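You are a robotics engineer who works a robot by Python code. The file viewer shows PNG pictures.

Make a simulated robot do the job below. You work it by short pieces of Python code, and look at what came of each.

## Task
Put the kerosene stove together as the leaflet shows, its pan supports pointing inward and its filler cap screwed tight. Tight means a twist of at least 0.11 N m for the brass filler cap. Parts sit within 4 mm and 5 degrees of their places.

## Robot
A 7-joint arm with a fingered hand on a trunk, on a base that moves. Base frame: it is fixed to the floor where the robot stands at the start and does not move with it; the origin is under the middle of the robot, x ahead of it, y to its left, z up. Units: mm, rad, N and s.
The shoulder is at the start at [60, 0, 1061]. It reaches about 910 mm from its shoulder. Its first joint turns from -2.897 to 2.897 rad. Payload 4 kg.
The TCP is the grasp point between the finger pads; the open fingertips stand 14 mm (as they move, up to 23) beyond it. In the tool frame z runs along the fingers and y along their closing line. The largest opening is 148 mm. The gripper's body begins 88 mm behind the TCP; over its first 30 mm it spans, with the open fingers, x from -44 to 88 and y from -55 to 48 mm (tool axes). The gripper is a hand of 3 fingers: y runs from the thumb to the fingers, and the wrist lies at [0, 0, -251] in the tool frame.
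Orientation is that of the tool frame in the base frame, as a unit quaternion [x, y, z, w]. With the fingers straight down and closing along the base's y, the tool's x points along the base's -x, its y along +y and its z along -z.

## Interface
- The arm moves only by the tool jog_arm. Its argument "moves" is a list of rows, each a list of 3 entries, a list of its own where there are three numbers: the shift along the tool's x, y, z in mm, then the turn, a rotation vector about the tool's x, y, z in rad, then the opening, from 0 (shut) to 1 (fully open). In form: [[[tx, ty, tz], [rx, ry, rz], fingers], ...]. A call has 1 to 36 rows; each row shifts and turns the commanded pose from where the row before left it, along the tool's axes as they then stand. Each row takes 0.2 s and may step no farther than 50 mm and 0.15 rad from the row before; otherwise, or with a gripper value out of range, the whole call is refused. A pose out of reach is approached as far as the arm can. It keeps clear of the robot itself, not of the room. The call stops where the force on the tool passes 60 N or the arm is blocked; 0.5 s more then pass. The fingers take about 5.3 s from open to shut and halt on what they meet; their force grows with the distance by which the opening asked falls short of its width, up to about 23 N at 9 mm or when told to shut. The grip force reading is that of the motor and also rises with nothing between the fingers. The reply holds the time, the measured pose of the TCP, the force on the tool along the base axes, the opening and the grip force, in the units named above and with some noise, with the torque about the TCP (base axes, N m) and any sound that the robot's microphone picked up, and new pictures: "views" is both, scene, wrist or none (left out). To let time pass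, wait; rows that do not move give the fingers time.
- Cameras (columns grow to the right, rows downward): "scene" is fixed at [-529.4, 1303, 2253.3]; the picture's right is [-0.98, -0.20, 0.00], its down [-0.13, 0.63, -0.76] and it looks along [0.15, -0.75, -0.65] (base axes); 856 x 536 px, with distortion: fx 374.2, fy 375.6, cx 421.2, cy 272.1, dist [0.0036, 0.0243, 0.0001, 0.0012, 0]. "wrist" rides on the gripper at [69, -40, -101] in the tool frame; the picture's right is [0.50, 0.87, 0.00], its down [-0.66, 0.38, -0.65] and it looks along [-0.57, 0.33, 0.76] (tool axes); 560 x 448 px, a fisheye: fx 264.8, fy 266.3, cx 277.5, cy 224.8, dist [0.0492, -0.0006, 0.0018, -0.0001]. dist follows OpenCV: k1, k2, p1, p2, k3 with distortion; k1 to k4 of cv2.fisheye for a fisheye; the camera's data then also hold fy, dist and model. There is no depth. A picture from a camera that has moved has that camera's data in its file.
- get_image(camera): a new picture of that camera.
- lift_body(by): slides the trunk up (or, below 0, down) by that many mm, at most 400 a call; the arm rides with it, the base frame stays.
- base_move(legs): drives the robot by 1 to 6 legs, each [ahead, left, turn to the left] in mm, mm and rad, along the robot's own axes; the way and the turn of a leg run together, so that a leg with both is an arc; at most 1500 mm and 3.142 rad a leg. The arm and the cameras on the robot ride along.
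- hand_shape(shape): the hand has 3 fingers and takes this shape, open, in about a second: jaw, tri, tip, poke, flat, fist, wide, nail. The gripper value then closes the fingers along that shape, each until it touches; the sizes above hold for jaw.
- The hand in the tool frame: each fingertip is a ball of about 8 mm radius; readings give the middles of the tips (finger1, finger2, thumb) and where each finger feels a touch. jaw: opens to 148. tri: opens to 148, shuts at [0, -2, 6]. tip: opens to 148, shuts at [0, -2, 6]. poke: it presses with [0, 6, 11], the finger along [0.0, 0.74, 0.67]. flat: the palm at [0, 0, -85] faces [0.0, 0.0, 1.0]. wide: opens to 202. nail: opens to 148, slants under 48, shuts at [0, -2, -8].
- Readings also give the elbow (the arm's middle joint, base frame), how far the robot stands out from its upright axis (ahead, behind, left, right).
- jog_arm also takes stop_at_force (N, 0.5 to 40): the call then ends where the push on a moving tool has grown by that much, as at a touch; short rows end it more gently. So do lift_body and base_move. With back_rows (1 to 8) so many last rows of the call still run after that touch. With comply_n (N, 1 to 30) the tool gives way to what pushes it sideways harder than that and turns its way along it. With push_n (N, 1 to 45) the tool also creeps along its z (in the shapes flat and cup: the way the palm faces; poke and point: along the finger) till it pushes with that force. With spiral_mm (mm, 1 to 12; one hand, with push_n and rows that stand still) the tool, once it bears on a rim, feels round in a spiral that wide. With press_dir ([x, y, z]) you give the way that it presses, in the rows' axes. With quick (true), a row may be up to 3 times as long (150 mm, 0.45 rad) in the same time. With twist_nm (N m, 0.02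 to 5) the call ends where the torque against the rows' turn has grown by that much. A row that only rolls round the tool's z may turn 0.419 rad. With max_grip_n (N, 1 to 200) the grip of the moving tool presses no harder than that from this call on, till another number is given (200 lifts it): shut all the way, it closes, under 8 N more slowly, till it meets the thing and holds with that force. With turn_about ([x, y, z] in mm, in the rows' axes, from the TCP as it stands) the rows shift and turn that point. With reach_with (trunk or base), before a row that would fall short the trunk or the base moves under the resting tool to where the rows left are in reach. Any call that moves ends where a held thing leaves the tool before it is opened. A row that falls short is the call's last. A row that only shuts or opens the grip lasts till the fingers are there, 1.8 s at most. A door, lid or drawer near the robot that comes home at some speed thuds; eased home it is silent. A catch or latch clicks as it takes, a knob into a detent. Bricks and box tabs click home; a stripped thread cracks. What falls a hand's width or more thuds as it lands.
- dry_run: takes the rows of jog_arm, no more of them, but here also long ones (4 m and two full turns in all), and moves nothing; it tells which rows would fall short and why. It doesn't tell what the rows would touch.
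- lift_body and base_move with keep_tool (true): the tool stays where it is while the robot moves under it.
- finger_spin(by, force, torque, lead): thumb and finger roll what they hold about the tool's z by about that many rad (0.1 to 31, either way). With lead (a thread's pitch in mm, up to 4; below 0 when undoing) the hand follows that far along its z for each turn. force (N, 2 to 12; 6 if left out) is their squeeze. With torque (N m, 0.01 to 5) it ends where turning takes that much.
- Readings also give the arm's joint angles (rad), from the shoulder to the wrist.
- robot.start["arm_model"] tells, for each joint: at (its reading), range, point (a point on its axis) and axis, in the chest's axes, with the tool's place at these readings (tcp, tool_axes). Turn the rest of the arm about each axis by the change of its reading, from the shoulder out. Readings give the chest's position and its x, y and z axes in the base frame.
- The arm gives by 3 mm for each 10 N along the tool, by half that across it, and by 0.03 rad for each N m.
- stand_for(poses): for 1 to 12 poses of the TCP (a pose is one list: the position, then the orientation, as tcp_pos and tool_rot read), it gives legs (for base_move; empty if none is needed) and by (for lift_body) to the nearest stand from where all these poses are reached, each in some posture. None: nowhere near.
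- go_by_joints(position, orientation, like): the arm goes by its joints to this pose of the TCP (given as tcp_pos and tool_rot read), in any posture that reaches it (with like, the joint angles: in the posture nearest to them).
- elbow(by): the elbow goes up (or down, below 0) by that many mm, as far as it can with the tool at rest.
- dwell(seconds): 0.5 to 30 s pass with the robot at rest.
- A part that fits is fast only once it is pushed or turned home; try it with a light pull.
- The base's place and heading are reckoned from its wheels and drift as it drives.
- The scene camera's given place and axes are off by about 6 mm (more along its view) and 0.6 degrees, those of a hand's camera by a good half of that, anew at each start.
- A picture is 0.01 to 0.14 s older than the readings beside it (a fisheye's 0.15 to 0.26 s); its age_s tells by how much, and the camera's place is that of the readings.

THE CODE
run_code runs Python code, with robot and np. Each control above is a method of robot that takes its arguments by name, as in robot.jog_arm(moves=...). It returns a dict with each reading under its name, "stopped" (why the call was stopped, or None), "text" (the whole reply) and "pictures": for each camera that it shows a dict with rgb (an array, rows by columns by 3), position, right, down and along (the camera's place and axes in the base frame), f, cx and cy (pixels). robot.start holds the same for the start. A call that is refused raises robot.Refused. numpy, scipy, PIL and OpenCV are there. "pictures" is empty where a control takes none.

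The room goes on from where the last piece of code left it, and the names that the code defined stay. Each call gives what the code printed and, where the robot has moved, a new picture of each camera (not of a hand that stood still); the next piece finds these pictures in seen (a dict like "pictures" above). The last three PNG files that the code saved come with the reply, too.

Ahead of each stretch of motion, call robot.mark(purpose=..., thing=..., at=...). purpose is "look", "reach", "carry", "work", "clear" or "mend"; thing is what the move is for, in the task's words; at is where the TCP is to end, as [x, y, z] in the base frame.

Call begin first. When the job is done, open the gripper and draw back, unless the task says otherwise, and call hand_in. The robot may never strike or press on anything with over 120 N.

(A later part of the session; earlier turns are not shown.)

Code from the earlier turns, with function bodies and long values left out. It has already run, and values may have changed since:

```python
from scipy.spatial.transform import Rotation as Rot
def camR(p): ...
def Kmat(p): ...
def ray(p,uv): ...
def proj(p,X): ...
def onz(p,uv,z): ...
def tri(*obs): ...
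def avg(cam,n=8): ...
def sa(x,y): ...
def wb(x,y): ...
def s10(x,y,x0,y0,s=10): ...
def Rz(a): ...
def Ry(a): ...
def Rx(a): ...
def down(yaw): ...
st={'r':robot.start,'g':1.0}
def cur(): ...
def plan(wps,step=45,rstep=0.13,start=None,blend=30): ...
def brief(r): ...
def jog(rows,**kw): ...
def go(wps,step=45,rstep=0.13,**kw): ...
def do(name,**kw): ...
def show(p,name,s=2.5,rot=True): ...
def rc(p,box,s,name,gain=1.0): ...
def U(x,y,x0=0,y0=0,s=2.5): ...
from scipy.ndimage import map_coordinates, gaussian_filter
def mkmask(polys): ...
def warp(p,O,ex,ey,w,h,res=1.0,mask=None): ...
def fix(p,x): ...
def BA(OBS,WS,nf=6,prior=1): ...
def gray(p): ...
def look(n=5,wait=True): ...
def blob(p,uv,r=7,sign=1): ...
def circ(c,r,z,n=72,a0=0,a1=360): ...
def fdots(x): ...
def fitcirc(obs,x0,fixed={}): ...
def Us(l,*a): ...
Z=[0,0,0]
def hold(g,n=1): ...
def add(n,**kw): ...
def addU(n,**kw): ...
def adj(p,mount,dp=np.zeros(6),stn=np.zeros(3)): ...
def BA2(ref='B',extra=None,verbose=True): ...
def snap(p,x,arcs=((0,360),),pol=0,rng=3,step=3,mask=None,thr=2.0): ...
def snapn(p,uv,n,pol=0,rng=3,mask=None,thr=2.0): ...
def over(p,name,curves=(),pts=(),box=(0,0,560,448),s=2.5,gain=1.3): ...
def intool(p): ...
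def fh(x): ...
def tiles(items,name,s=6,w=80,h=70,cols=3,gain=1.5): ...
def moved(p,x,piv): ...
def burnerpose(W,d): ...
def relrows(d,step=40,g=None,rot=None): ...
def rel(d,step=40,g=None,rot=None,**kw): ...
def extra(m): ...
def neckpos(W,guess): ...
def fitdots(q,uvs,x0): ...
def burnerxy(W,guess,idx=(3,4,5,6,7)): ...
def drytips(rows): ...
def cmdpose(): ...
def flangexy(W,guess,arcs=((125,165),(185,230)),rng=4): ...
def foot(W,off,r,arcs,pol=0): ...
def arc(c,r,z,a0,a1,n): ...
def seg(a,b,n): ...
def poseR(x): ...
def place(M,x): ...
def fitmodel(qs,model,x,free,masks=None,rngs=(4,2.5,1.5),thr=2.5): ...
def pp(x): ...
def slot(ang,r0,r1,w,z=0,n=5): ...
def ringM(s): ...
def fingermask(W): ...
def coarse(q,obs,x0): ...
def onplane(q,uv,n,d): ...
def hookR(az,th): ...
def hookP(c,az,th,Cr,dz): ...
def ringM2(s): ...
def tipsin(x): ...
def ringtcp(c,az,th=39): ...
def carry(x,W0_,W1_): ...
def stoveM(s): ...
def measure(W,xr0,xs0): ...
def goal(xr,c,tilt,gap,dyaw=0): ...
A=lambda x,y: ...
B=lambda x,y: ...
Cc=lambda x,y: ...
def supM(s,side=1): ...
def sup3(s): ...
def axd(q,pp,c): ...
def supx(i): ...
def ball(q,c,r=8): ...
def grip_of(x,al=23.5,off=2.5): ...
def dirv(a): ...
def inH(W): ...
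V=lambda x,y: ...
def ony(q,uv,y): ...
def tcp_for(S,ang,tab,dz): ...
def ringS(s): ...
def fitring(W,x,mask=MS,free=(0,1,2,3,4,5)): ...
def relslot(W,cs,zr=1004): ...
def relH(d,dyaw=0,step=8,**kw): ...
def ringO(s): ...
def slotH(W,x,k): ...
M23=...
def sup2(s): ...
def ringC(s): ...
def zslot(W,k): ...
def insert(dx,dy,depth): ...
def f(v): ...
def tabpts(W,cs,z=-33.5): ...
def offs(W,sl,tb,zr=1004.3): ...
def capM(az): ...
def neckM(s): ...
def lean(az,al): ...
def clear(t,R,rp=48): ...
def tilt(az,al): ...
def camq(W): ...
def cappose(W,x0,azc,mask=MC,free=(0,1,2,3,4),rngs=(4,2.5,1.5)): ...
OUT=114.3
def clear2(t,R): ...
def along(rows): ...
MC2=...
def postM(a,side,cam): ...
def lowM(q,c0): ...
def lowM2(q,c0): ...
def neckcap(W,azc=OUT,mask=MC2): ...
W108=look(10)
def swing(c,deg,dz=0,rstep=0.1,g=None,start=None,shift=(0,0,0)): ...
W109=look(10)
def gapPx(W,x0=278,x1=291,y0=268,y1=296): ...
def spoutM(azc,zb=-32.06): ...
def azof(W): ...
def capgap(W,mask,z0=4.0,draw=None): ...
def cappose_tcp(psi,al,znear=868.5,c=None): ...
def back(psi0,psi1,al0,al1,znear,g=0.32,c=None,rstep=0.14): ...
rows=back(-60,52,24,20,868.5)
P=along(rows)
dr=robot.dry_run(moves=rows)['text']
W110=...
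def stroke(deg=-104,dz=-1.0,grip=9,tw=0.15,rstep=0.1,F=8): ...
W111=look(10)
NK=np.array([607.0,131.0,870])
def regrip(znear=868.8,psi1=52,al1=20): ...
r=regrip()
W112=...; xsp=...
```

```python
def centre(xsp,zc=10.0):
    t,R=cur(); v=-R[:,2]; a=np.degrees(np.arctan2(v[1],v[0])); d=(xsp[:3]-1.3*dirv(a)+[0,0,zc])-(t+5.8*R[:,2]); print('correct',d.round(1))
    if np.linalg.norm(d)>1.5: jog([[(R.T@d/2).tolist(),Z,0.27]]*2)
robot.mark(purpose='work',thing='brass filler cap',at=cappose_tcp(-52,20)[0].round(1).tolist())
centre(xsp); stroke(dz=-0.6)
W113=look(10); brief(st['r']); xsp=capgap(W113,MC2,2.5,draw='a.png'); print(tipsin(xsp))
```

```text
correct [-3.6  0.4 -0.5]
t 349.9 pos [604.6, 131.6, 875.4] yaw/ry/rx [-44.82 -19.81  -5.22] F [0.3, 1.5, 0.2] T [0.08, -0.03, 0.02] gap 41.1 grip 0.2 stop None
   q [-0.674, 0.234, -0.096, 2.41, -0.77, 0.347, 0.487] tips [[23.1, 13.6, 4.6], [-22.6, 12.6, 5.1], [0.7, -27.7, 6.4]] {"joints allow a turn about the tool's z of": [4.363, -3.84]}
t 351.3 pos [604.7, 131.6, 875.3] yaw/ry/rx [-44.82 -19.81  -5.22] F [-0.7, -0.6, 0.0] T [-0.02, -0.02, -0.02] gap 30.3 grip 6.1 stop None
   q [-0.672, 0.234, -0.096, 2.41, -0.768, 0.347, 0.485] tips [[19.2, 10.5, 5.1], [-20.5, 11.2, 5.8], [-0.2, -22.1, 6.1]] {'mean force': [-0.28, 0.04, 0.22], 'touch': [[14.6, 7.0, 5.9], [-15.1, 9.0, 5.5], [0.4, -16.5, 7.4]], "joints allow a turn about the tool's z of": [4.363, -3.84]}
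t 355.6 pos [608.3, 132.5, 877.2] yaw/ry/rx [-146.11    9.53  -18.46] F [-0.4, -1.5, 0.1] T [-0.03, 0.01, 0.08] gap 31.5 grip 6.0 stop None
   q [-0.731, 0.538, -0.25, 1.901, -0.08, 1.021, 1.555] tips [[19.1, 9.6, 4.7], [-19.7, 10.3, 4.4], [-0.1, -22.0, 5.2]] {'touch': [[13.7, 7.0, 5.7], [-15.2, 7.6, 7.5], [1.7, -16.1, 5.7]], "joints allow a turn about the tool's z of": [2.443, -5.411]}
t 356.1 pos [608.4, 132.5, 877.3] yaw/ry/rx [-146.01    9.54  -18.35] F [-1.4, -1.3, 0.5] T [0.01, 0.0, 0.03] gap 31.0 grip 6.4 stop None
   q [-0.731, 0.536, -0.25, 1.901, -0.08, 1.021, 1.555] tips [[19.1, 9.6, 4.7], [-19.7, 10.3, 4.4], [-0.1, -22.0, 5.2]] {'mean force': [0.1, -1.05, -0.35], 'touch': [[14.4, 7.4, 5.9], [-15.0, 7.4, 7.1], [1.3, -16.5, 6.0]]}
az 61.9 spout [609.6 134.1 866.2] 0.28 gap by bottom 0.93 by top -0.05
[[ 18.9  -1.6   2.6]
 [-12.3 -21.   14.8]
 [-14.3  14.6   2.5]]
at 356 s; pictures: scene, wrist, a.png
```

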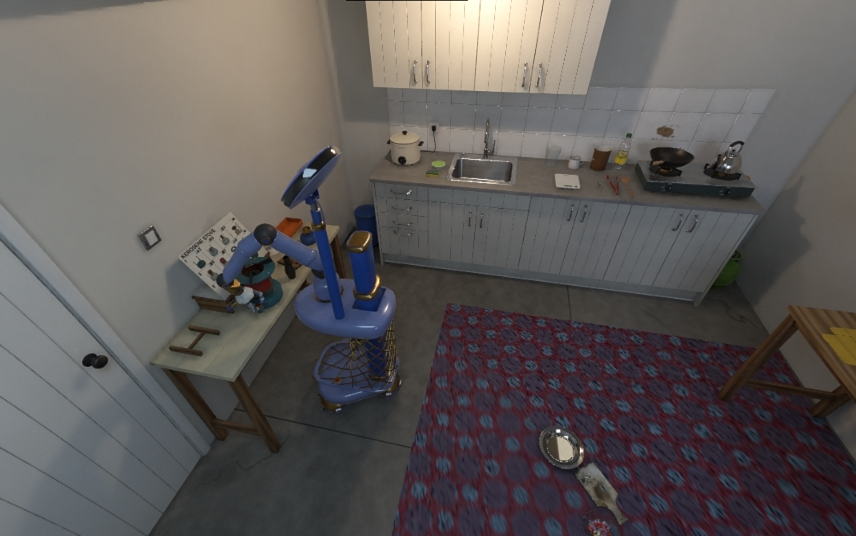

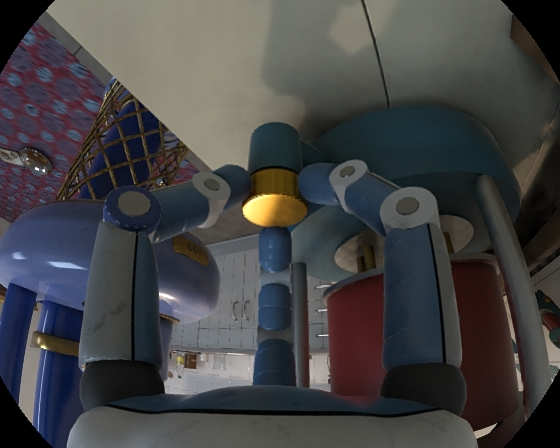

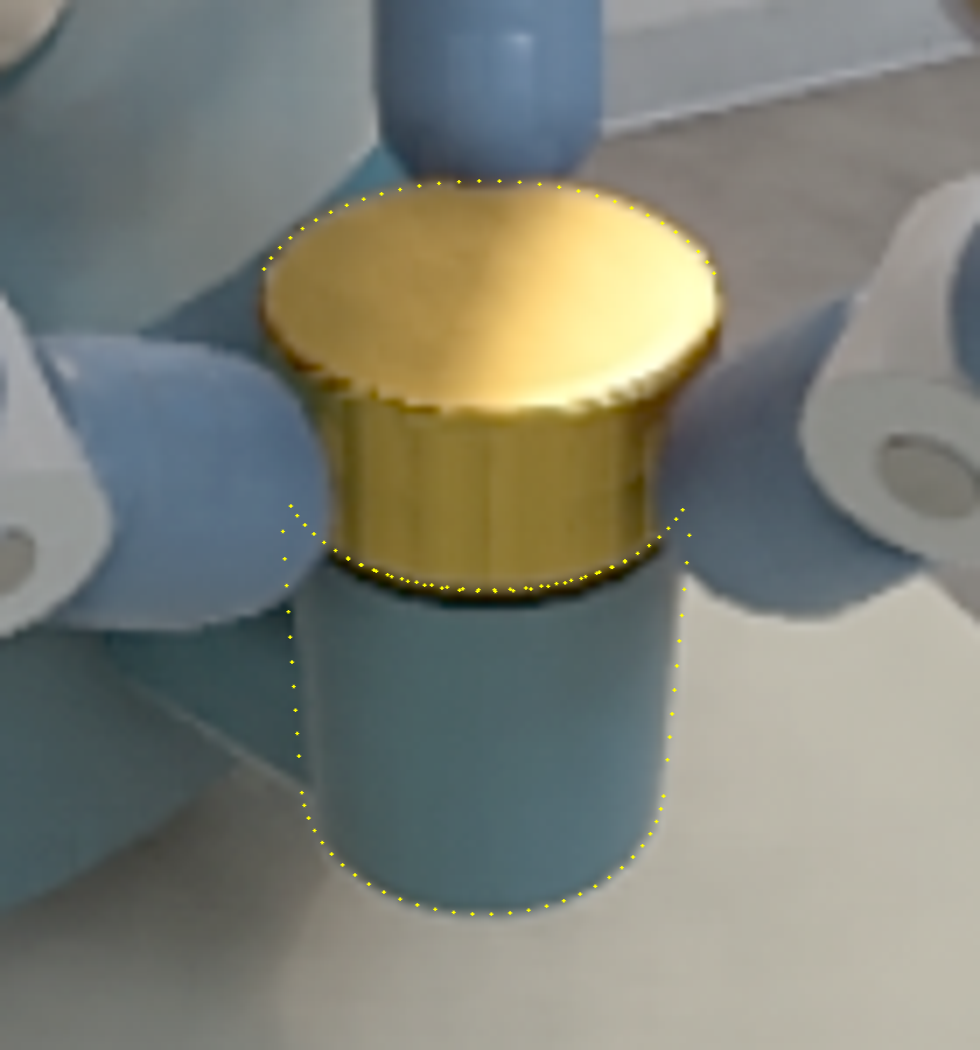

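```python
def chan(q,k): p=dict(q); p['rgb']=np.repeat(q['rgb'][...,k:k+1],3,2); return p
def capgap(W,mask,z0=2.5,draw=None):
    q=camq(W); a=azof(W); m0=lambda s:spoutM(a)(s)[30:]
    xsp,e,P=fitmodel(q,m0,[NK[0],NK[1],861.2,0,0,0,14.6],[0,1],mask,(6,3,1.5))
    u=proj(q,xsp[:3]+14.6*dirv(a))[0]; ys=np.arange(u[1]-5,u[1]+10,0.05); im=q['rgb'].astype(float)
    pr=np.array([np.mean([map_coordinates(im[...,k],[ys,np.full(len(ys),u[0]+dx)],order=1) for dx in range(-4,5)],0) for k in range(3)]); g=np.gradient(gaussian_filter(pr,(0,10),mode='nearest'),axis=1)
    yc=ys[g[0].argmax()]; ysh=ys[g[2].argmin()]
    def zat(y,r):
        d=ray(q,(u[0],y))[0]; k=((xsp[:3]+r*dirv(a)-q['position'])@dirv(a))/(d@dirv(a)); return q['position'][2]+k*d[2]
    print('az',a.round(1),'spout',xsp[:3].round(1),'shoulder',zat(ysh,14.6).round(2),'cap bottom',zat(yc,15.5).round(2),'gap',(zat(yc,15.5)-zat(ysh,14.6)).round(2))
    if draw: rc(W,(215,195,355,345),7,draw,1.8)
    return xsp
for W in (W108,W109,W110,W111,W112,W113): capgap(W,MC2)
print([robot.get_image(camera='wrist').get('ft_torque') for _ in range(3)])
r=regrip()
W114=look(8); xsp=capgap(W114,M23,draw='a.png'); t,R=cur(); d=t+5.8*R[:,2]-xsp[:3]; print('centroid-spout',d.round(1))
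```

```text
az 114.2 spout [607.5 131.8 861.2] shoulder 861.26 cap bottom 865.22 gap 3.96
az 54.2 spout [607.9 132.4 861.2] shoulder 861.23 cap bottom 865.03 gap 3.8
az 167.2 spout [606.  130.3 861.2] shoulder 861.2 cap bottom 865.08 gap 3.88
az 63.0 spout [605.7 130.6 861.2] shoulder 861.26 cap bottom 864.28 gap 3.02
az 165.8 spout [606.7 130.7 861.2] shoulder 861.17 cap bottom 864.74 gap 3.57
az 61.9 spout [607.7 130.9 861.2] shoulder 861.32 cap bottom 863.71 gap 2.39
[None, None, None]
t 357.4 pos [608.5, 132.9, 877.5] yaw/ry/rx [-146.14    9.49  -18.2 ] F [0.3, 0.1, -0.4] T [0.03, 0.01, 0.0] gap 47.7 grip 0.0 stop None
   q [-0.731, 0.536, -0.25, 1.901, -0.08, 1.021, 1.555] tips [[27.3, 15.4, 6.4], [-26.9, 15.8, 4.5], [0.1, -30.6, 6.1]] {'mean force': [0.06, 0.06, -0.53], "joints allow a turn about the tool's z of": [2.443, -5.411]}
t 360.7 pos [604.3, 131.8, 878.6] yaw/ry/rx [-44.68 -19.21  -4.82] F [-0.6, 0.5, -0.4] T [-0.04, -0.01, 0.02] gap 47.8 grip 0.1 stop None
   q [-0.646, 0.227, -0.072, 2.407, -0.724, 0.353, 0.438] tips [[26.9, 16.0, 6.6], [-26.4, 15.8, 6.0], [0.1, -30.6, 6.1]] {"joints allow a turn about the tool's z of": [4.363, -3.665]}
az 166.2 spout [606.6 130.1 861.2] shoulder 861.52 cap bottom 864.08 gap 2.56
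centroid-spout [-0.4  1.3 11.6]
at 361 s; pictures: scene, wrist, a.png
```

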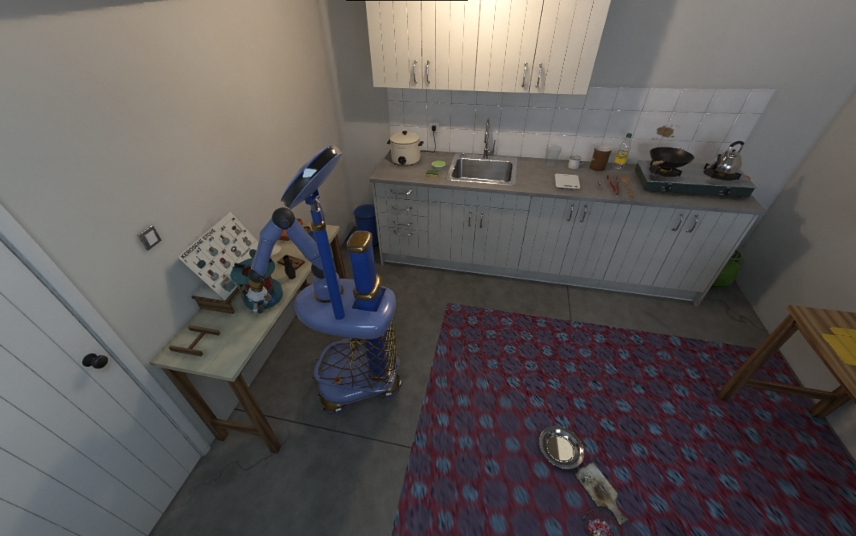

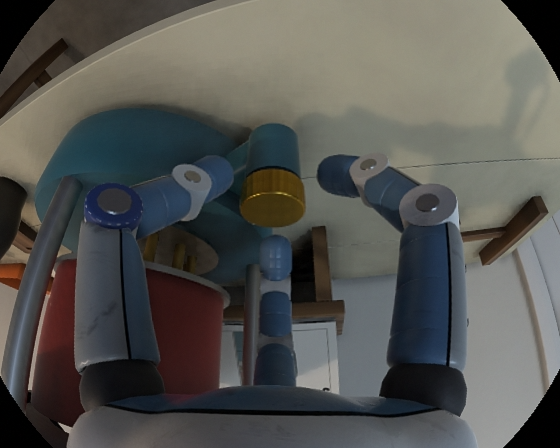

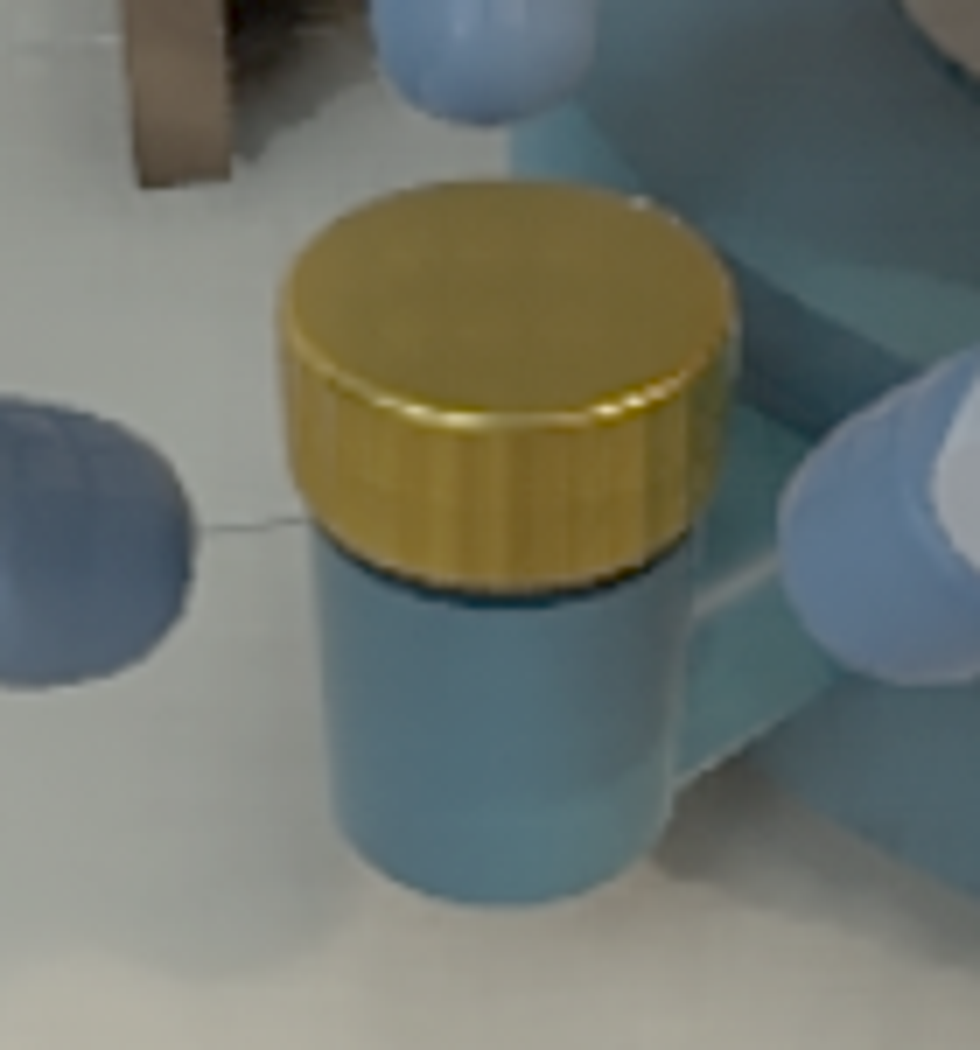

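```python
robot.mark(purpose='work',thing='brass filler cap',at=cappose_tcp(-52,20)[0].round(1).tolist())
centre(xsp,9.6); stroke(dz=-0.8,grip=15,rstep=0.07)
W115=look(10); brief(st['r']); xsp=capgap(W115,MC2,2.5,draw='a.png'); print(tipsin(xsp))
```

```text
correct [ 1.6 -1.6 -2. ]
t 362.0 pos [605.4, 130.2, 877.0] yaw/ry/rx [-44.55 -19.27  -4.7 ] F [0.6, 0.0, -0.5] T [0.01, -0.01, 0.0] gap 41.5 grip 0.1 stop None
   q [-0.641, 0.234, -0.077, 2.405, -0.73, 0.344, 0.435] tips [[24.3, 13.2, 5.1], [-23.8, 14.4, 4.8], [-0.3, -28.4, 6.0]] {"joints allow a turn about the tool's z of": [4.363, -3.665]}
t 363.3 pos [605.4, 129.8, 876.6] yaw/ry/rx [-44.51 -19.1   -4.75] F [0.4, -1.5, 0.7] T [0.0, 0.02, 0.0] gap 31.6 grip 10.4 stop None
   q [-0.641, 0.236, -0.077, 2.405, -0.73, 0.344, 0.433] tips [[19.1, 10.7, 5.4], [-18.1, 11.2, 4.8], [-0.2, -21.3, 4.9]] {'mean force': [-0.04, -0.26, 0.33], 'touch': [[14.3, 7.4, 7.0], [-13.7, 8.3, 4.5], [0.4, -15.7, 6.3]], "joints allow a turn about the tool's z of": [4.363, -3.665]}
t 368.9 pos [606.9, 130.5, 875.9] yaw/ry/rx [-146.28    9.01  -17.79] F [-2.4, -5.3, 1.3] T [0.03, 0.04, 0.03] gap 30.5 grip 15.4 stop None
   q [-0.73, 0.532, -0.25, 1.915, -0.079, 1.0, 1.555] tips [[19.1, 10.7, 5.4], [-19.2, 10.7, 5.1], [-0.2, -21.3, 4.9]] {'touch': [[13.9, 8.4, 5.3], [-14.8, 7.5, 4.8], [-0.2, -15.7, 6.2]], "joints allow a turn about the tool's z of": [2.443, -5.411]}
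t 369.4 pos [606.9, 130.5, 875.9] yaw/ry/rx [-146.28    9.01  -17.79] F [-3.9, -5.8, 0.8] T [0.02, -0.01, 0.02] gap 30.5 grip 15.5 stop None
   q [-0.73, 0.532, -0.25, 1.916, -0.079, 1.0, 1.555] tips [[19.1, 10.7, 5.4], [-19.2, 10.7, 5.1], [-0.2, -21.3, 4.9]] {'mean force': [-3.74, -5.43, 1.55], 'touch': [[13.6, 7.8, 6.4], [-15.6, 8.1, 5.5], [-0.1, -16.1, 6.0]]}
az 62.6 spout [606.8 129.5 861.2] shoulder 861.32 cap bottom 863.54 gap 2.22
[[ 20.8  -0.1   5.8]
 [-10.6 -18.7  17.4]
 [-12.5  16.8   6.5]]
at 369 s; pictures: scene, wrist, a.png
```

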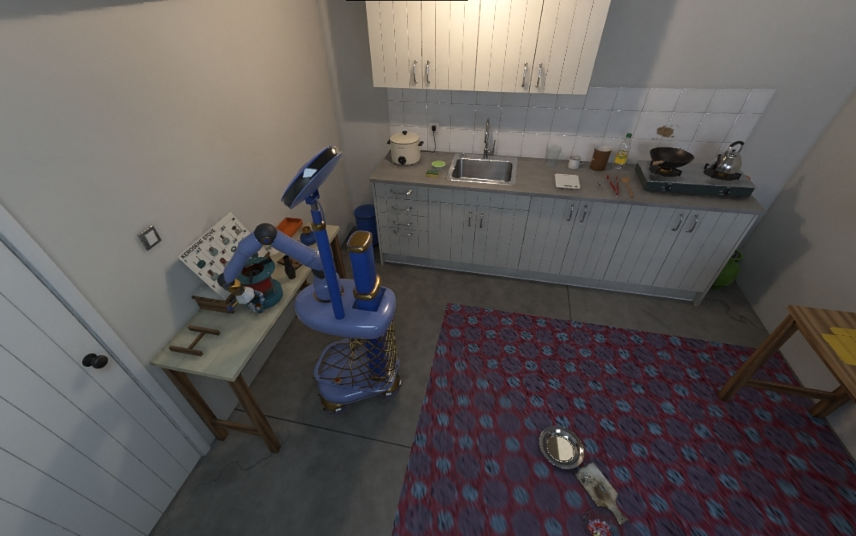

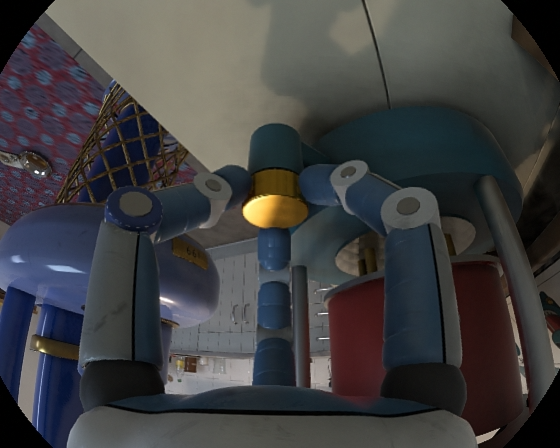

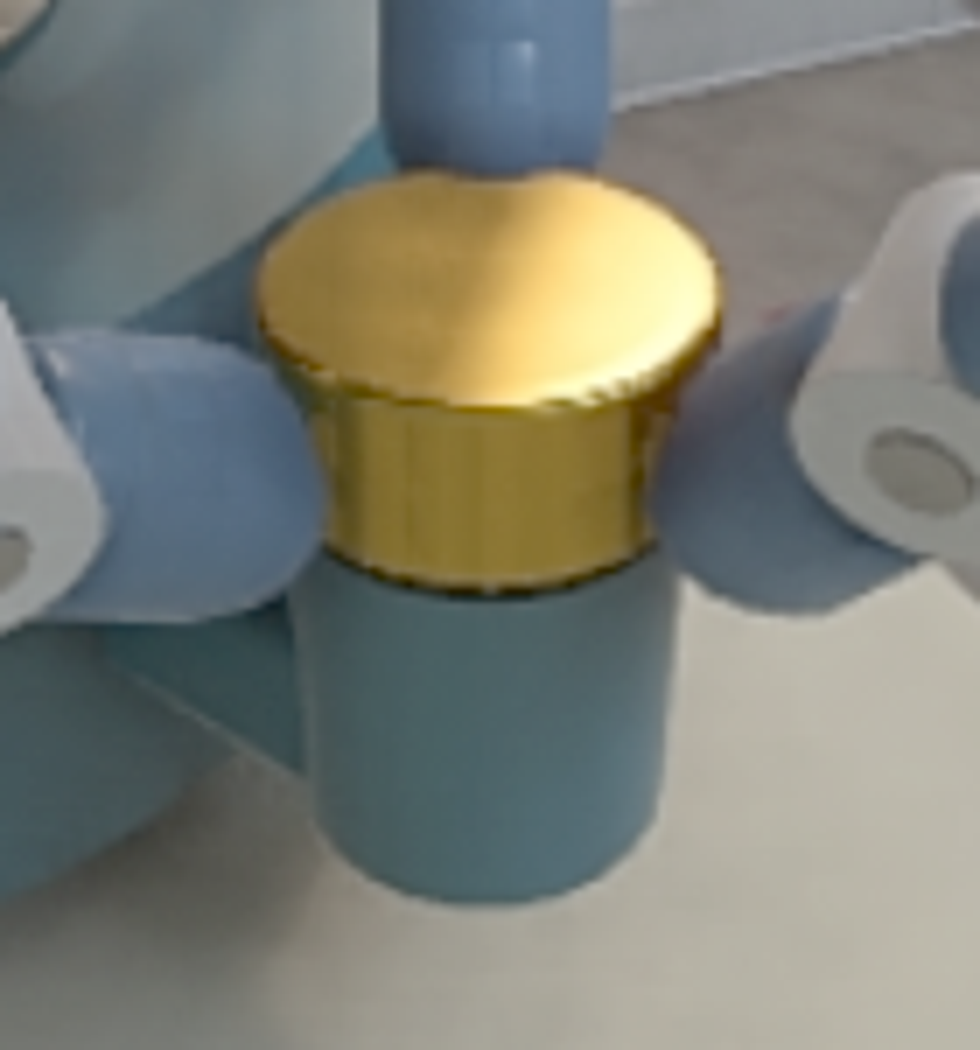

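```python
NK=np.array([606.8,130.3,870])
r=regrip(868.3)
W116=look(8); xsp=capgap(W116,M23,draw='b.png'); t,R=cur(); d=t+5.8*R[:,2]-xsp[:3]; print('centroid-spout',d.round(1))
if r['stopped'] is None and np.hypot(*d[:2])<6:
    robot.mark(purpose='work',thing='brass filler cap',at=cappose_tcp(-52,20)[0].round(1).tolist())
    centre(xsp,9.4); r=stroke(dz=-0.8,grip=15,rstep=0.06); print(r['text'][-400:])
    W117=look(10); brief(st['r']); xsp=capgap(W117,MC2,2.5,draw='a.png'); print(tipsin(xsp))
```

```text
t 371.5 pos [606.7, 130.4, 875.6] yaw/ry/rx [-146.17    9.03  -17.69] F [-0.1, 0.3, -0.2] T [-0.03, 0.01, -0.03] gap 48.7 grip 0.0 stop None
   q [-0.73, 0.529, -0.25, 1.922, -0.08, 0.995, 1.555] tips [[27.5, 15.9, 4.8], [-28.4, 15.1, 5.6], [-0.8, -30.8, 5.6]] {'mean force': [0.03, -0.61, 0.62], "joints allow a turn about the tool's z of": [2.443, -5.411]}
t 374.6 pos [606.1, 131.0, 877.3] yaw/ry/rx [-44.89 -19.63  -5.04] F [0.0, 0.4, -0.2] T [-0.05, 0.01, 0.03] gap 49.0 grip 0.0 stop None
   q [-0.656, 0.232, -0.086, 2.403, -0.749, 0.351, 0.464] tips [[27.5, 15.9, 4.8], [-28.4, 15.1, 5.6], [-0.8, -30.8, 5.6]] {"joints allow a turn about the tool's z of": [4.363, -3.84]}
az 165.8 spout [604.9 130.6 861.2] shoulder 861.17 cap bottom 863.36 gap 2.19
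centroid-spout [ 3.  -0.1 10.7]
correct [-1.7 -0.3 -1.3]
t 375.9 pos [604.9, 131.3, 876.4] yaw/ry/rx [-45.06 -19.59  -5.18] F [0.9, -0.3, -0.1] T [0.01, 0.03, 0.03] gap 41.1 grip 0.0 stop None
   q [-0.667, 0.234, -0.091, 2.409, -0.759, 0.347, 0.483] tips [[22.8, 13.5, 5.6], [-21.8, 13.0, 4.9], [0.3, -26.6, 5.1]] {"joints allow a turn about the tool's z of": [4.363, -3.84]}
t 377.8 pos [605.0, 131.0, 876.5] yaw/ry/rx [-45.06 -19.59  -5.18] F [0.1, -0.5, 0.3] T [-0.01, 0.0, 0.03] gap 28.5 grip 13.6 stop None
   q [-0.665, 0.234, -0.091, 2.409, -0.759, 0.349, 0.482] tips [[17.8, 10.9, 4.9], [-18.9, 12.4, 6.3], [0.4, -21.1, 5.7]] {'mean force': [0.16, -0.29, 0.11], 'touch': [[13.9, 7.9, 7.0], [-15.1, 8.6, 5.7], [-0.8, -16.4, 6.6]], "joints allow a turn about the tool's z of": [4.363, -3.84]}
t 384.5 pos [607.9, 133.2, 875.7] yaw/ry/rx [-146.88    9.46  -18.21] F [1.6, -4.0, 0.2] T [-0.05, 0.02, 0.04] gap 28.9 grip 15.2 stop None
   q [-0.733, 0.538, -0.25, 1.906, -0.08, 1.014, 1.571] tips [[17.8, 10.9, 4.9], [-19.0, 10.8, 5.1], [-0.3, -20.1, 4.8]] {'touch': [[14.2, 9.2, 6.3], [-15.2, 9.5, 7.3], [-0.1, -15.3, 6.3]], "joints allow a turn about the tool's z of": [2.443, -5.411]}
t angles: [-0.733, 0.538, -0.25, 1.906, -0.08, 1.014, 1.571]
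elbow: [426.9, 116.2, 1331.1]
joints allow a turn about the tool's z of: [2.443, -5.411]
trunk travel left (down, up): [-494.0, 96.0]
robot x, y, heading: [211.4, -13.0, 0.003]
stands out: [496.0, 291.0, 326.0, 296.0]
chest position: [211.3, -13.0, 1058.0]
chest axes: [[1.0, 0.001, -0.0002], [-0.001, 1.0, 0.0002], [0.0002, -0.0002, 1.0]]
t 385.0 pos [607.9, 133.2, 875.6] yaw/ry/rx [-147.      9.34  -18.29] F [2.1, -4.8, 0.9] T [-0.06, 0.0, 0.02] gap 28.9 grip 14.6 stop None
   q [-0.735, 0.538, -0.251, 1.906, -0.08, 1.014, 1.571] tips [[17.8, 10.9, 4.9], [-19.0, 10.8, 5.1], [-0.3, -20.1, 4.8]] {'mean force': [1.7, -4.51, -0.03], 'touch': [[13.6, 8.1, 6.3], [-15.2, 9.3, 6.9], [-0.6, -14.8, 5.6]]}
az 62.3 spout [607.9 131.6 861.2] shoulder 860.74 cap bottom 862.81 gap 2.07
[[ 19.8  -0.5   6.4]
 [-10.7 -17.9  17.3]
 [-11.8  16.5   6.4]]
at 385 s; pictures: scene, wrist, b.png, a.png
```

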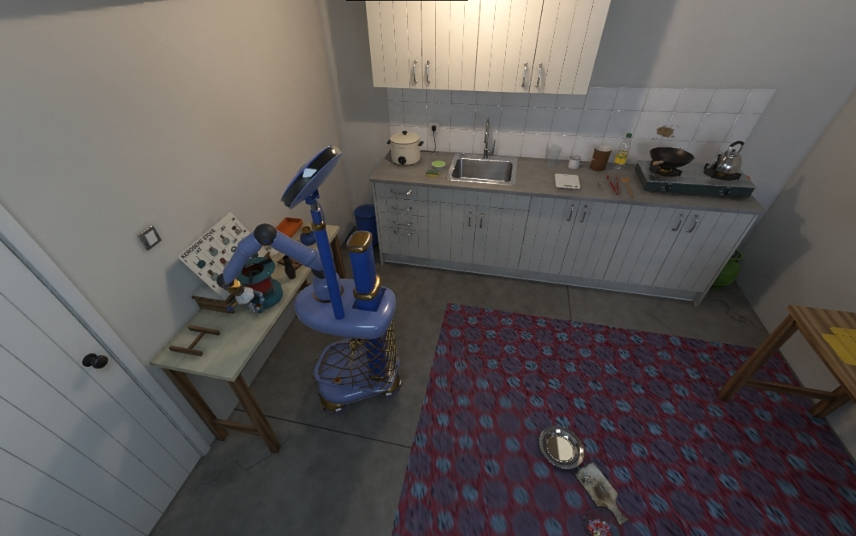

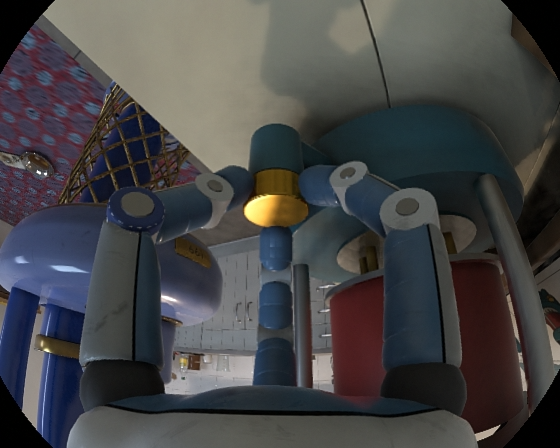

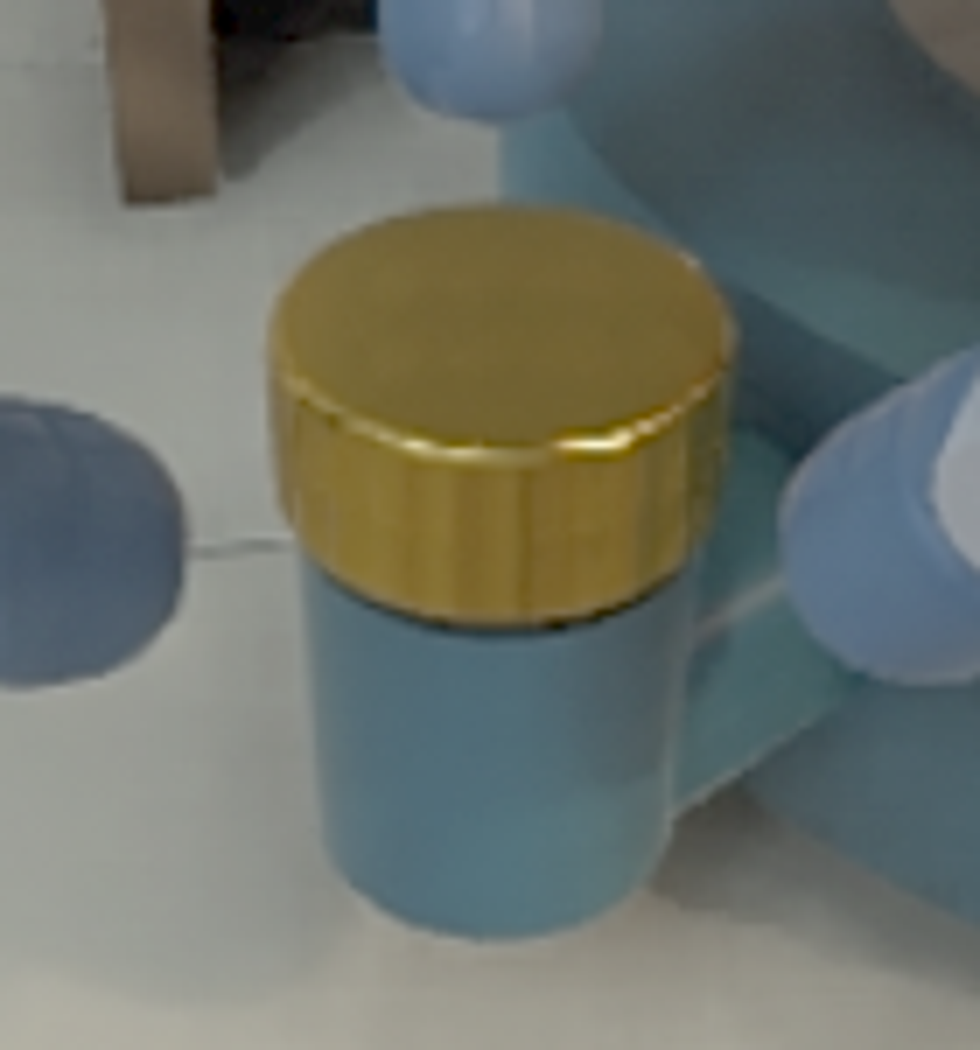

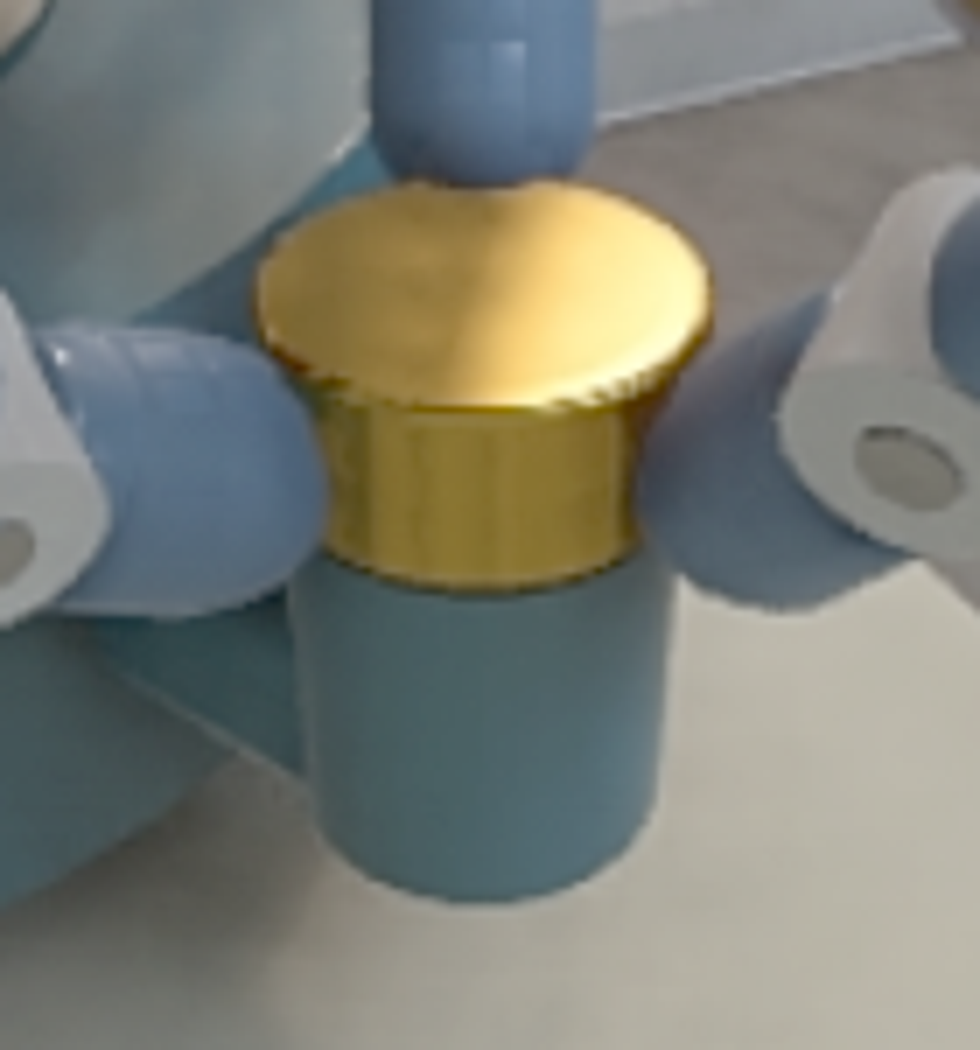

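```python
r=regrip(867.6,47,18)
W118=look(8); xsp=capgap(W118,M23,draw='b.png'); t,R=cur(); d=t+5.8*R[:,2]-xsp[:3]; print('centroid-spout',d.round(1))
if r['stopped'] is None and np.hypot(*d[:2])<6:
    robot.mark(purpose='work',thing='brass filler cap',at=cappose_tcp(-47,18,867.6)[0].round(1).tolist())
    centre(xsp,8.9); r=stroke(deg=-94,dz=-0.7,grip=15,rstep=0.06); print(r['text'][:700])
    W119=look(10); brief(st['r']); xsp=capgap(W119,MC2,2.5,draw='a.png'); print(tipsin(xsp))
```

```text
t 387.2 pos [607.8, 133.4, 875.4] yaw/ry/rx [-147.      9.34  -18.29] F [-0.1, 0.4, -0.4] T [-0.01, 0.01, -0.01] gap 46.9 grip 0.0 stop None
   q [-0.733, 0.538, -0.25, 1.904, -0.08, 1.014, 1.571] tips [[27.1, 15.5, 5.5], [-27.4, 16.7, 6.1], [0.1, -31.1, 6.3]] {'mean force': [0.2, -0.98, 0.41], "joints allow a turn about the tool's z of": [2.443, -5.411]}
t 390.4 pos [605.9, 131.7, 876.4] yaw/ry/rx [-49.22 -16.88  -5.49] F [0.0, 0.6, -0.4] T [0.03, 0.0, -0.01] gap 47.1 grip 0.1 stop None
   q [-0.604, 0.243, -0.038, 2.37, -0.621, 0.394, 0.401] tips [[27.1, 15.5, 5.5], [-27.4, 16.7, 6.1], [0.1, -31.1, 6.3]] {"joints allow a turn about the tool's z of": [4.363, -3.84]}
az 162.5 spout [606.6 130.7 861.2] shoulder 860.87 cap bottom 862.82 gap 1.95
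centroid-spout [1.2 0.7 9.8]
correct [ 0.1 -1.1 -0.9]
t 392.7 pos [606.4, 131.8, 876.5] yaw/ry/rx [-49.24 -16.99  -5.54] F [1.7, -1.0, 1.5] T [-0.02, -0.05, -0.05] gap 29.3 grip 10.4 stop None
   q [-0.606, 0.244, -0.04, 2.368, -0.623, 0.396, 0.407] tips [[17.9, 10.3, 3.8], [-18.2, 10.7, 6.0], [0.4, -22.0, 5.3]] {'mean force': [0.4, -0.12, 0.53], 'touch': [[13.2, 7.3, 5.3], [-13.3, 8.4, 7.4], [0.9, -18.0, 5.8]], "joints allow a turn about the tool's z of": [4.363, -3.84]}
t 398.8 pos [607.8, 131.6, 877.5] yaw/ry/rx [-141.47    6.46  -16.89] F [-0.4, -0.6, 0.7] T [-0.01, 0.03, 0.03] gap 29.1 grip 10.4 stop None
   q [-0.726, 0.496, -0.232, 1.958, -0.11, 0.946, 1.499] tips [[18.4, 10.2, 5.0], [-18.3, 12.8, 5.0], [0.4, -21.5, 5.3]] {'touch': [[13.5, 8.3, 6.9], [-14.0, 9.1, 7.1], [0.9, -15.9, 5.3]], "joints allow a turn about the tool's z of": [2.618, -5.411]}
t: 398.8
tcp_pos: [607.8, 131.6, 877.5]
tool_rot: [0.935, 0.318, -0.101, 0.12]
force: [-0.4, -0.6, 0.7]
ft_torque: [-0.01, 0.03, 0.03]
finger_gap: 29.1
grip_force: 10.4
shape: jaw
fingertips: [[18.4, 10.2, 5.0], [-18.3, 12.8, 5.0], [0.4, -21.5, 5.3]]
touch: [[13.5, 8.3, 6.9], [-14.0, 9.1, 7.1], [0.9, -15.9, 5.3]]
joint angles: [-0.726, 0.496, -0.232, 1.958, -0.11, 0.946, 1.499]
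elbow: [418.6, 109.0, 1339.8]
joints allow a turn about the tool's z of: [2.618, -5.411]
trunk travel left (down, up): [-494.0, 96.0]
robot x, y, heading: [211.4, -13.0, 0.003]
stands out: [483.0, 291.0, 326.0, 296.0]
chest position: [211.1, -12.7, 1058.1]
chest axes: [[1.0, 0.0011, -0.0001], [-0.0011, 1.0, -0.0001], 
t 399.3 pos [607.8, 131.6, 877.6] yaw/ry/rx [-141.49    6.36  -16.85] F [0.0, -0.1, 1.0] T [-0.06, 0.05, 0.05] gap 29.1 grip 9.9 stop None
   q [-0.726, 0.496, -0.232, 1.96, -0.112, 0.944, 1.501] tips [[18.4, 10.2, 5.0], [-18.3, 12.8, 5.0], [0.4, -21.5, 5.3]] {'mean force': [0.39, -0.06, 1.26], 'touch': [[12.2, 8.0, 5.8], [-13.9, 8.6, 6.8], [-0.2, -15.9, 5.9]]}
az 69.0 spout [607.3 130.3 861.2] shoulder 860.97 cap bottom 862.73 gap 1.76
[[ 20.6   2.5   8.4]
 [ -6.4 -20.4  18.5]
 [-13.1  16.5   7.8]]
at 399 s; pictures: scene, wrist, b.png, a.png
```

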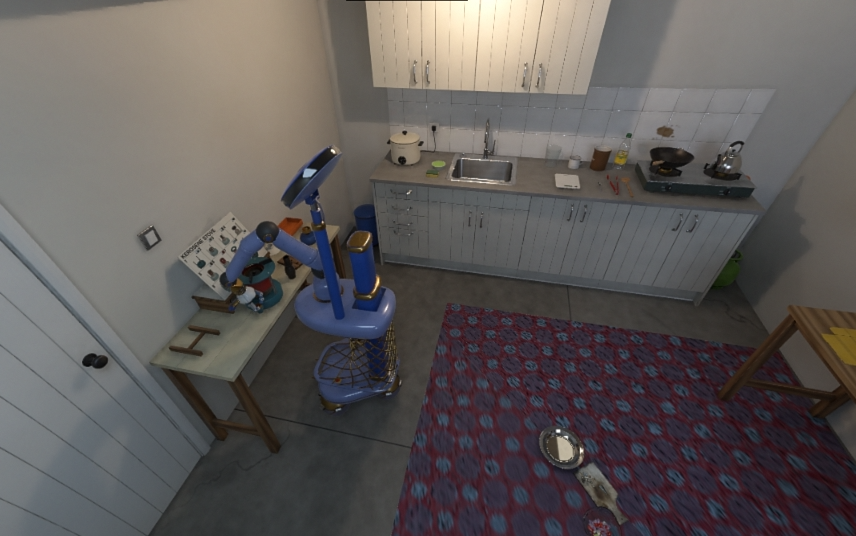

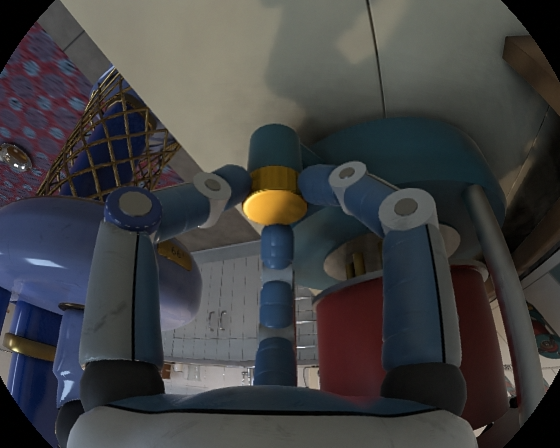

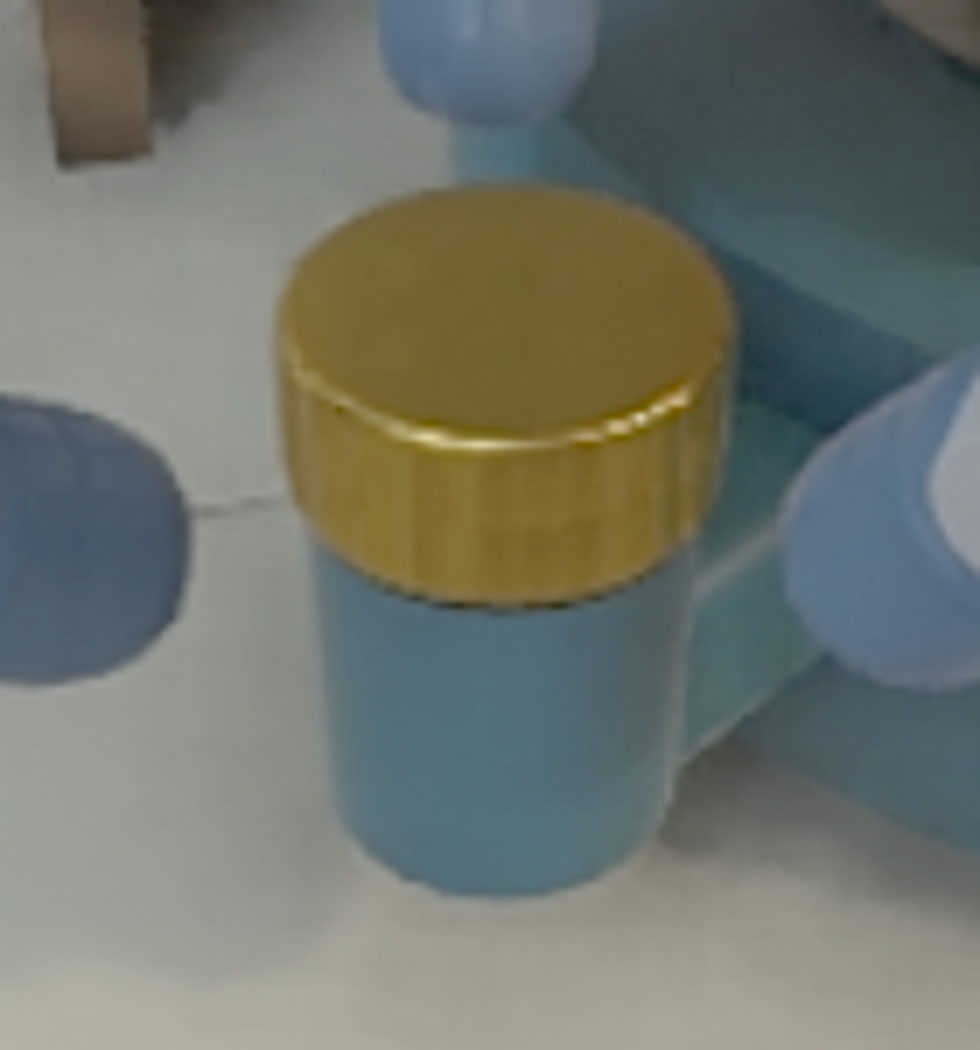

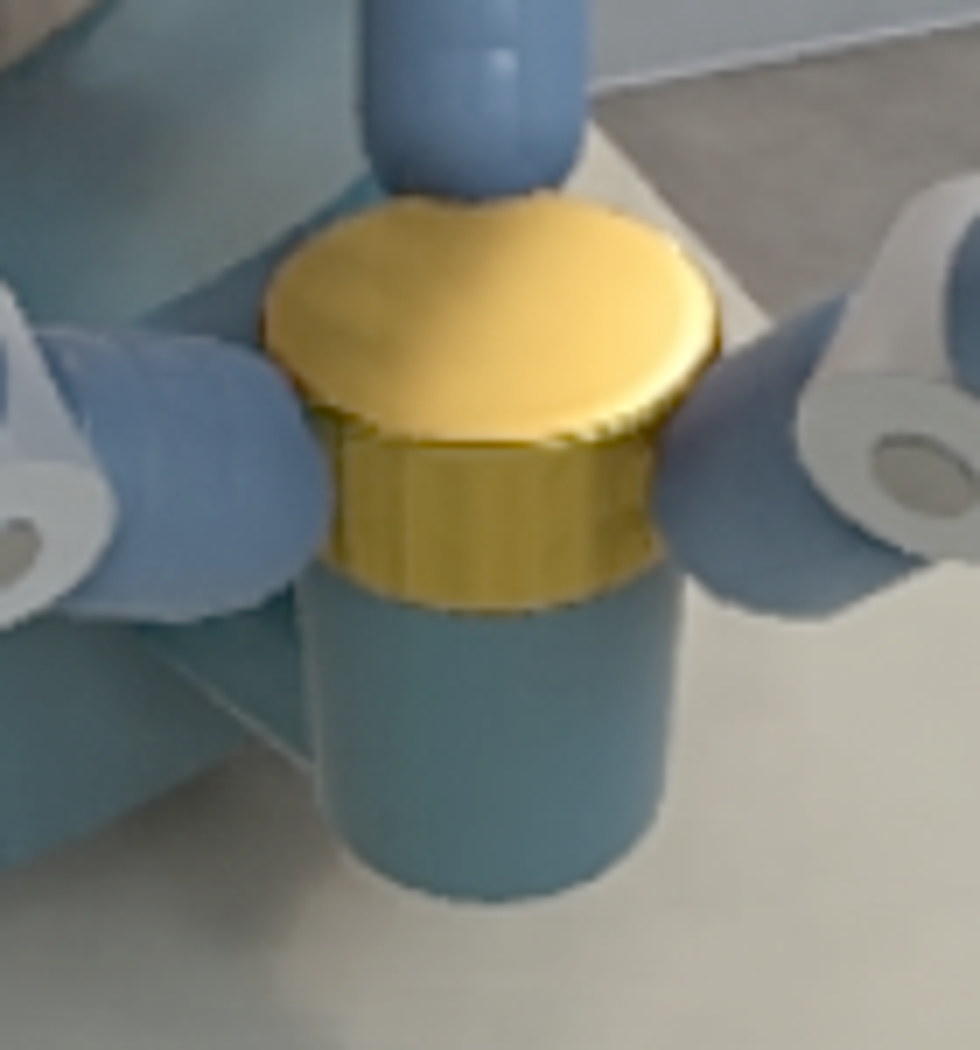

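```python
NK=np.array([607.0,130.3,870])
r=regrip(867.2,47,18)
W120=look(8); xsp=capgap(W120,M23,draw='b.png'); t,R=cur(); d=t+5.8*R[:,2]-xsp[:3]; print('centroid-spout',d.round(1))
if r['stopped'] is None and np.hypot(*d[:2])<6:
    robot.mark(purpose='work',thing='brass filler cap',at=cappose_tcp(-47,18,867.2)[0].round(1).tolist())
    centre(xsp,8.6); r=stroke(deg=-94,dz=-0.9,grip=17,rstep=0.06)
    W121=look(10); brief(st['r']); xsp=capgap(W121,MC2,2.5,draw='a.png'); print(tipsin(xsp))
```

```text
t 400.5 pos [607.8, 131.6, 877.2] yaw/ry/rx [-141.6     6.37  -16.85] F [0.3, -0.2, 0.3] T [0.02, -0.01, 0.03] gap 48.2 grip 0.0 stop None
   q [-0.726, 0.494, -0.232, 1.96, -0.11, 0.942, 1.501] tips [[27.8, 15.3, 5.4], [-26.8, 15.8, 5.9], [-0.1, -32.2, 5.1]] {'mean force': [0.01, -0.09, 0.63], "joints allow a turn about the tool's z of": [2.618, -5.411]}
t 403.4 pos [604.2, 131.6, 877.1] yaw/ry/rx [-49.28 -16.84  -5.86] F [0.4, -0.1, 0.2] T [0.04, 0.01, -0.01] gap 48.5 grip 0.0 stop None
   q [-0.609, 0.244, -0.04, 2.37, -0.634, 0.396, 0.419] tips [[27.3, 15.8, 6.2], [-26.8, 15.8, 5.9], [-0.1, -32.2, 5.1]] {"joints allow a turn about the tool's z of": [4.189, -3.84]}
az 161.3 spout [605.  130.1 861.2] shoulder 860.68 cap bottom 862.3 gap 1.61
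centroid-spout [ 1.4 -0.6  8.6]
correct [-0.2  0.2  0. ]
t 405.7 pos [604.7, 130.5, 875.6] yaw/ry/rx [-49.54 -16.98  -5.84] F [0.1, 1.8, 0.8] T [0.02, -0.05, -0.02] gap 30.2 grip 16.8 stop None
   q [-0.609, 0.246, -0.044, 2.372, -0.635, 0.394, 0.422] tips [[17.8, 10.4, 5.2], [-18.6, 10.4, 5.2], [-0.2, -21.5, 4.9]] {'mean force': [-0.06, 0.36, 0.17], 'touch': [[13.4, 7.8, 6.0], [-13.4, 8.5, 8.2], [-1.2, -16.1, 6.5]], "joints allow a turn about the tool's z of": [4.189, -3.84]}
t 411.7 pos [608.3, 133.9, 875.7] yaw/ry/rx [-141.6     6.7   -16.59] F [0.9, -3.0, 1.6] T [-0.15, -0.01, 0.04] gap 29.5 grip 16.7 stop None
   q [-0.719, 0.501, -0.227, 1.951, -0.105, 0.951, 1.496] tips [[17.9, 10.8, 5.7], [-18.7, 11.2, 5.6], [0.3, -20.2, 5.2]] {'touch': [[13.2, 9.0, 5.9], [-15.3, 9.2, 6.3], [-1.0, -14.6, 5.4]], "joints allow a turn about the tool's z of": [2.618, -5.411]}
t 412.2 pos [608.3, 133.9, 875.7] yaw/ry/rx [-141.6     6.7   -16.59] F [0.5, -3.0, 1.6] T [-0.16, -0.05, 0.04] gap 29.5 grip 16.9 stop None
   q [-0.719, 0.501, -0.227, 1.951, -0.105, 0.951, 1.496] tips [[17.9, 10.8, 5.7], [-18.7, 11.2, 5.6], [0.1, -20.8, 4.2]] {'mean force': [0.38, -3.55, 0.84], 'touch': [[13.0, 9.1, 6.0], [-14.2, 9.8, 7.4], [-1.9, -14.7, 5.3]]}
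az 67.6 spout [608.4 132.2 861.2] shoulder 861.52 cap bottom 861.52 gap -0.0
[[ 19.9   1.9   6. ]
 [ -8.4 -19.2  15.9]
 [-13.3  16.6   7.3]]
at 412 s; pictures: scene, wrist, b.png, a.png
```

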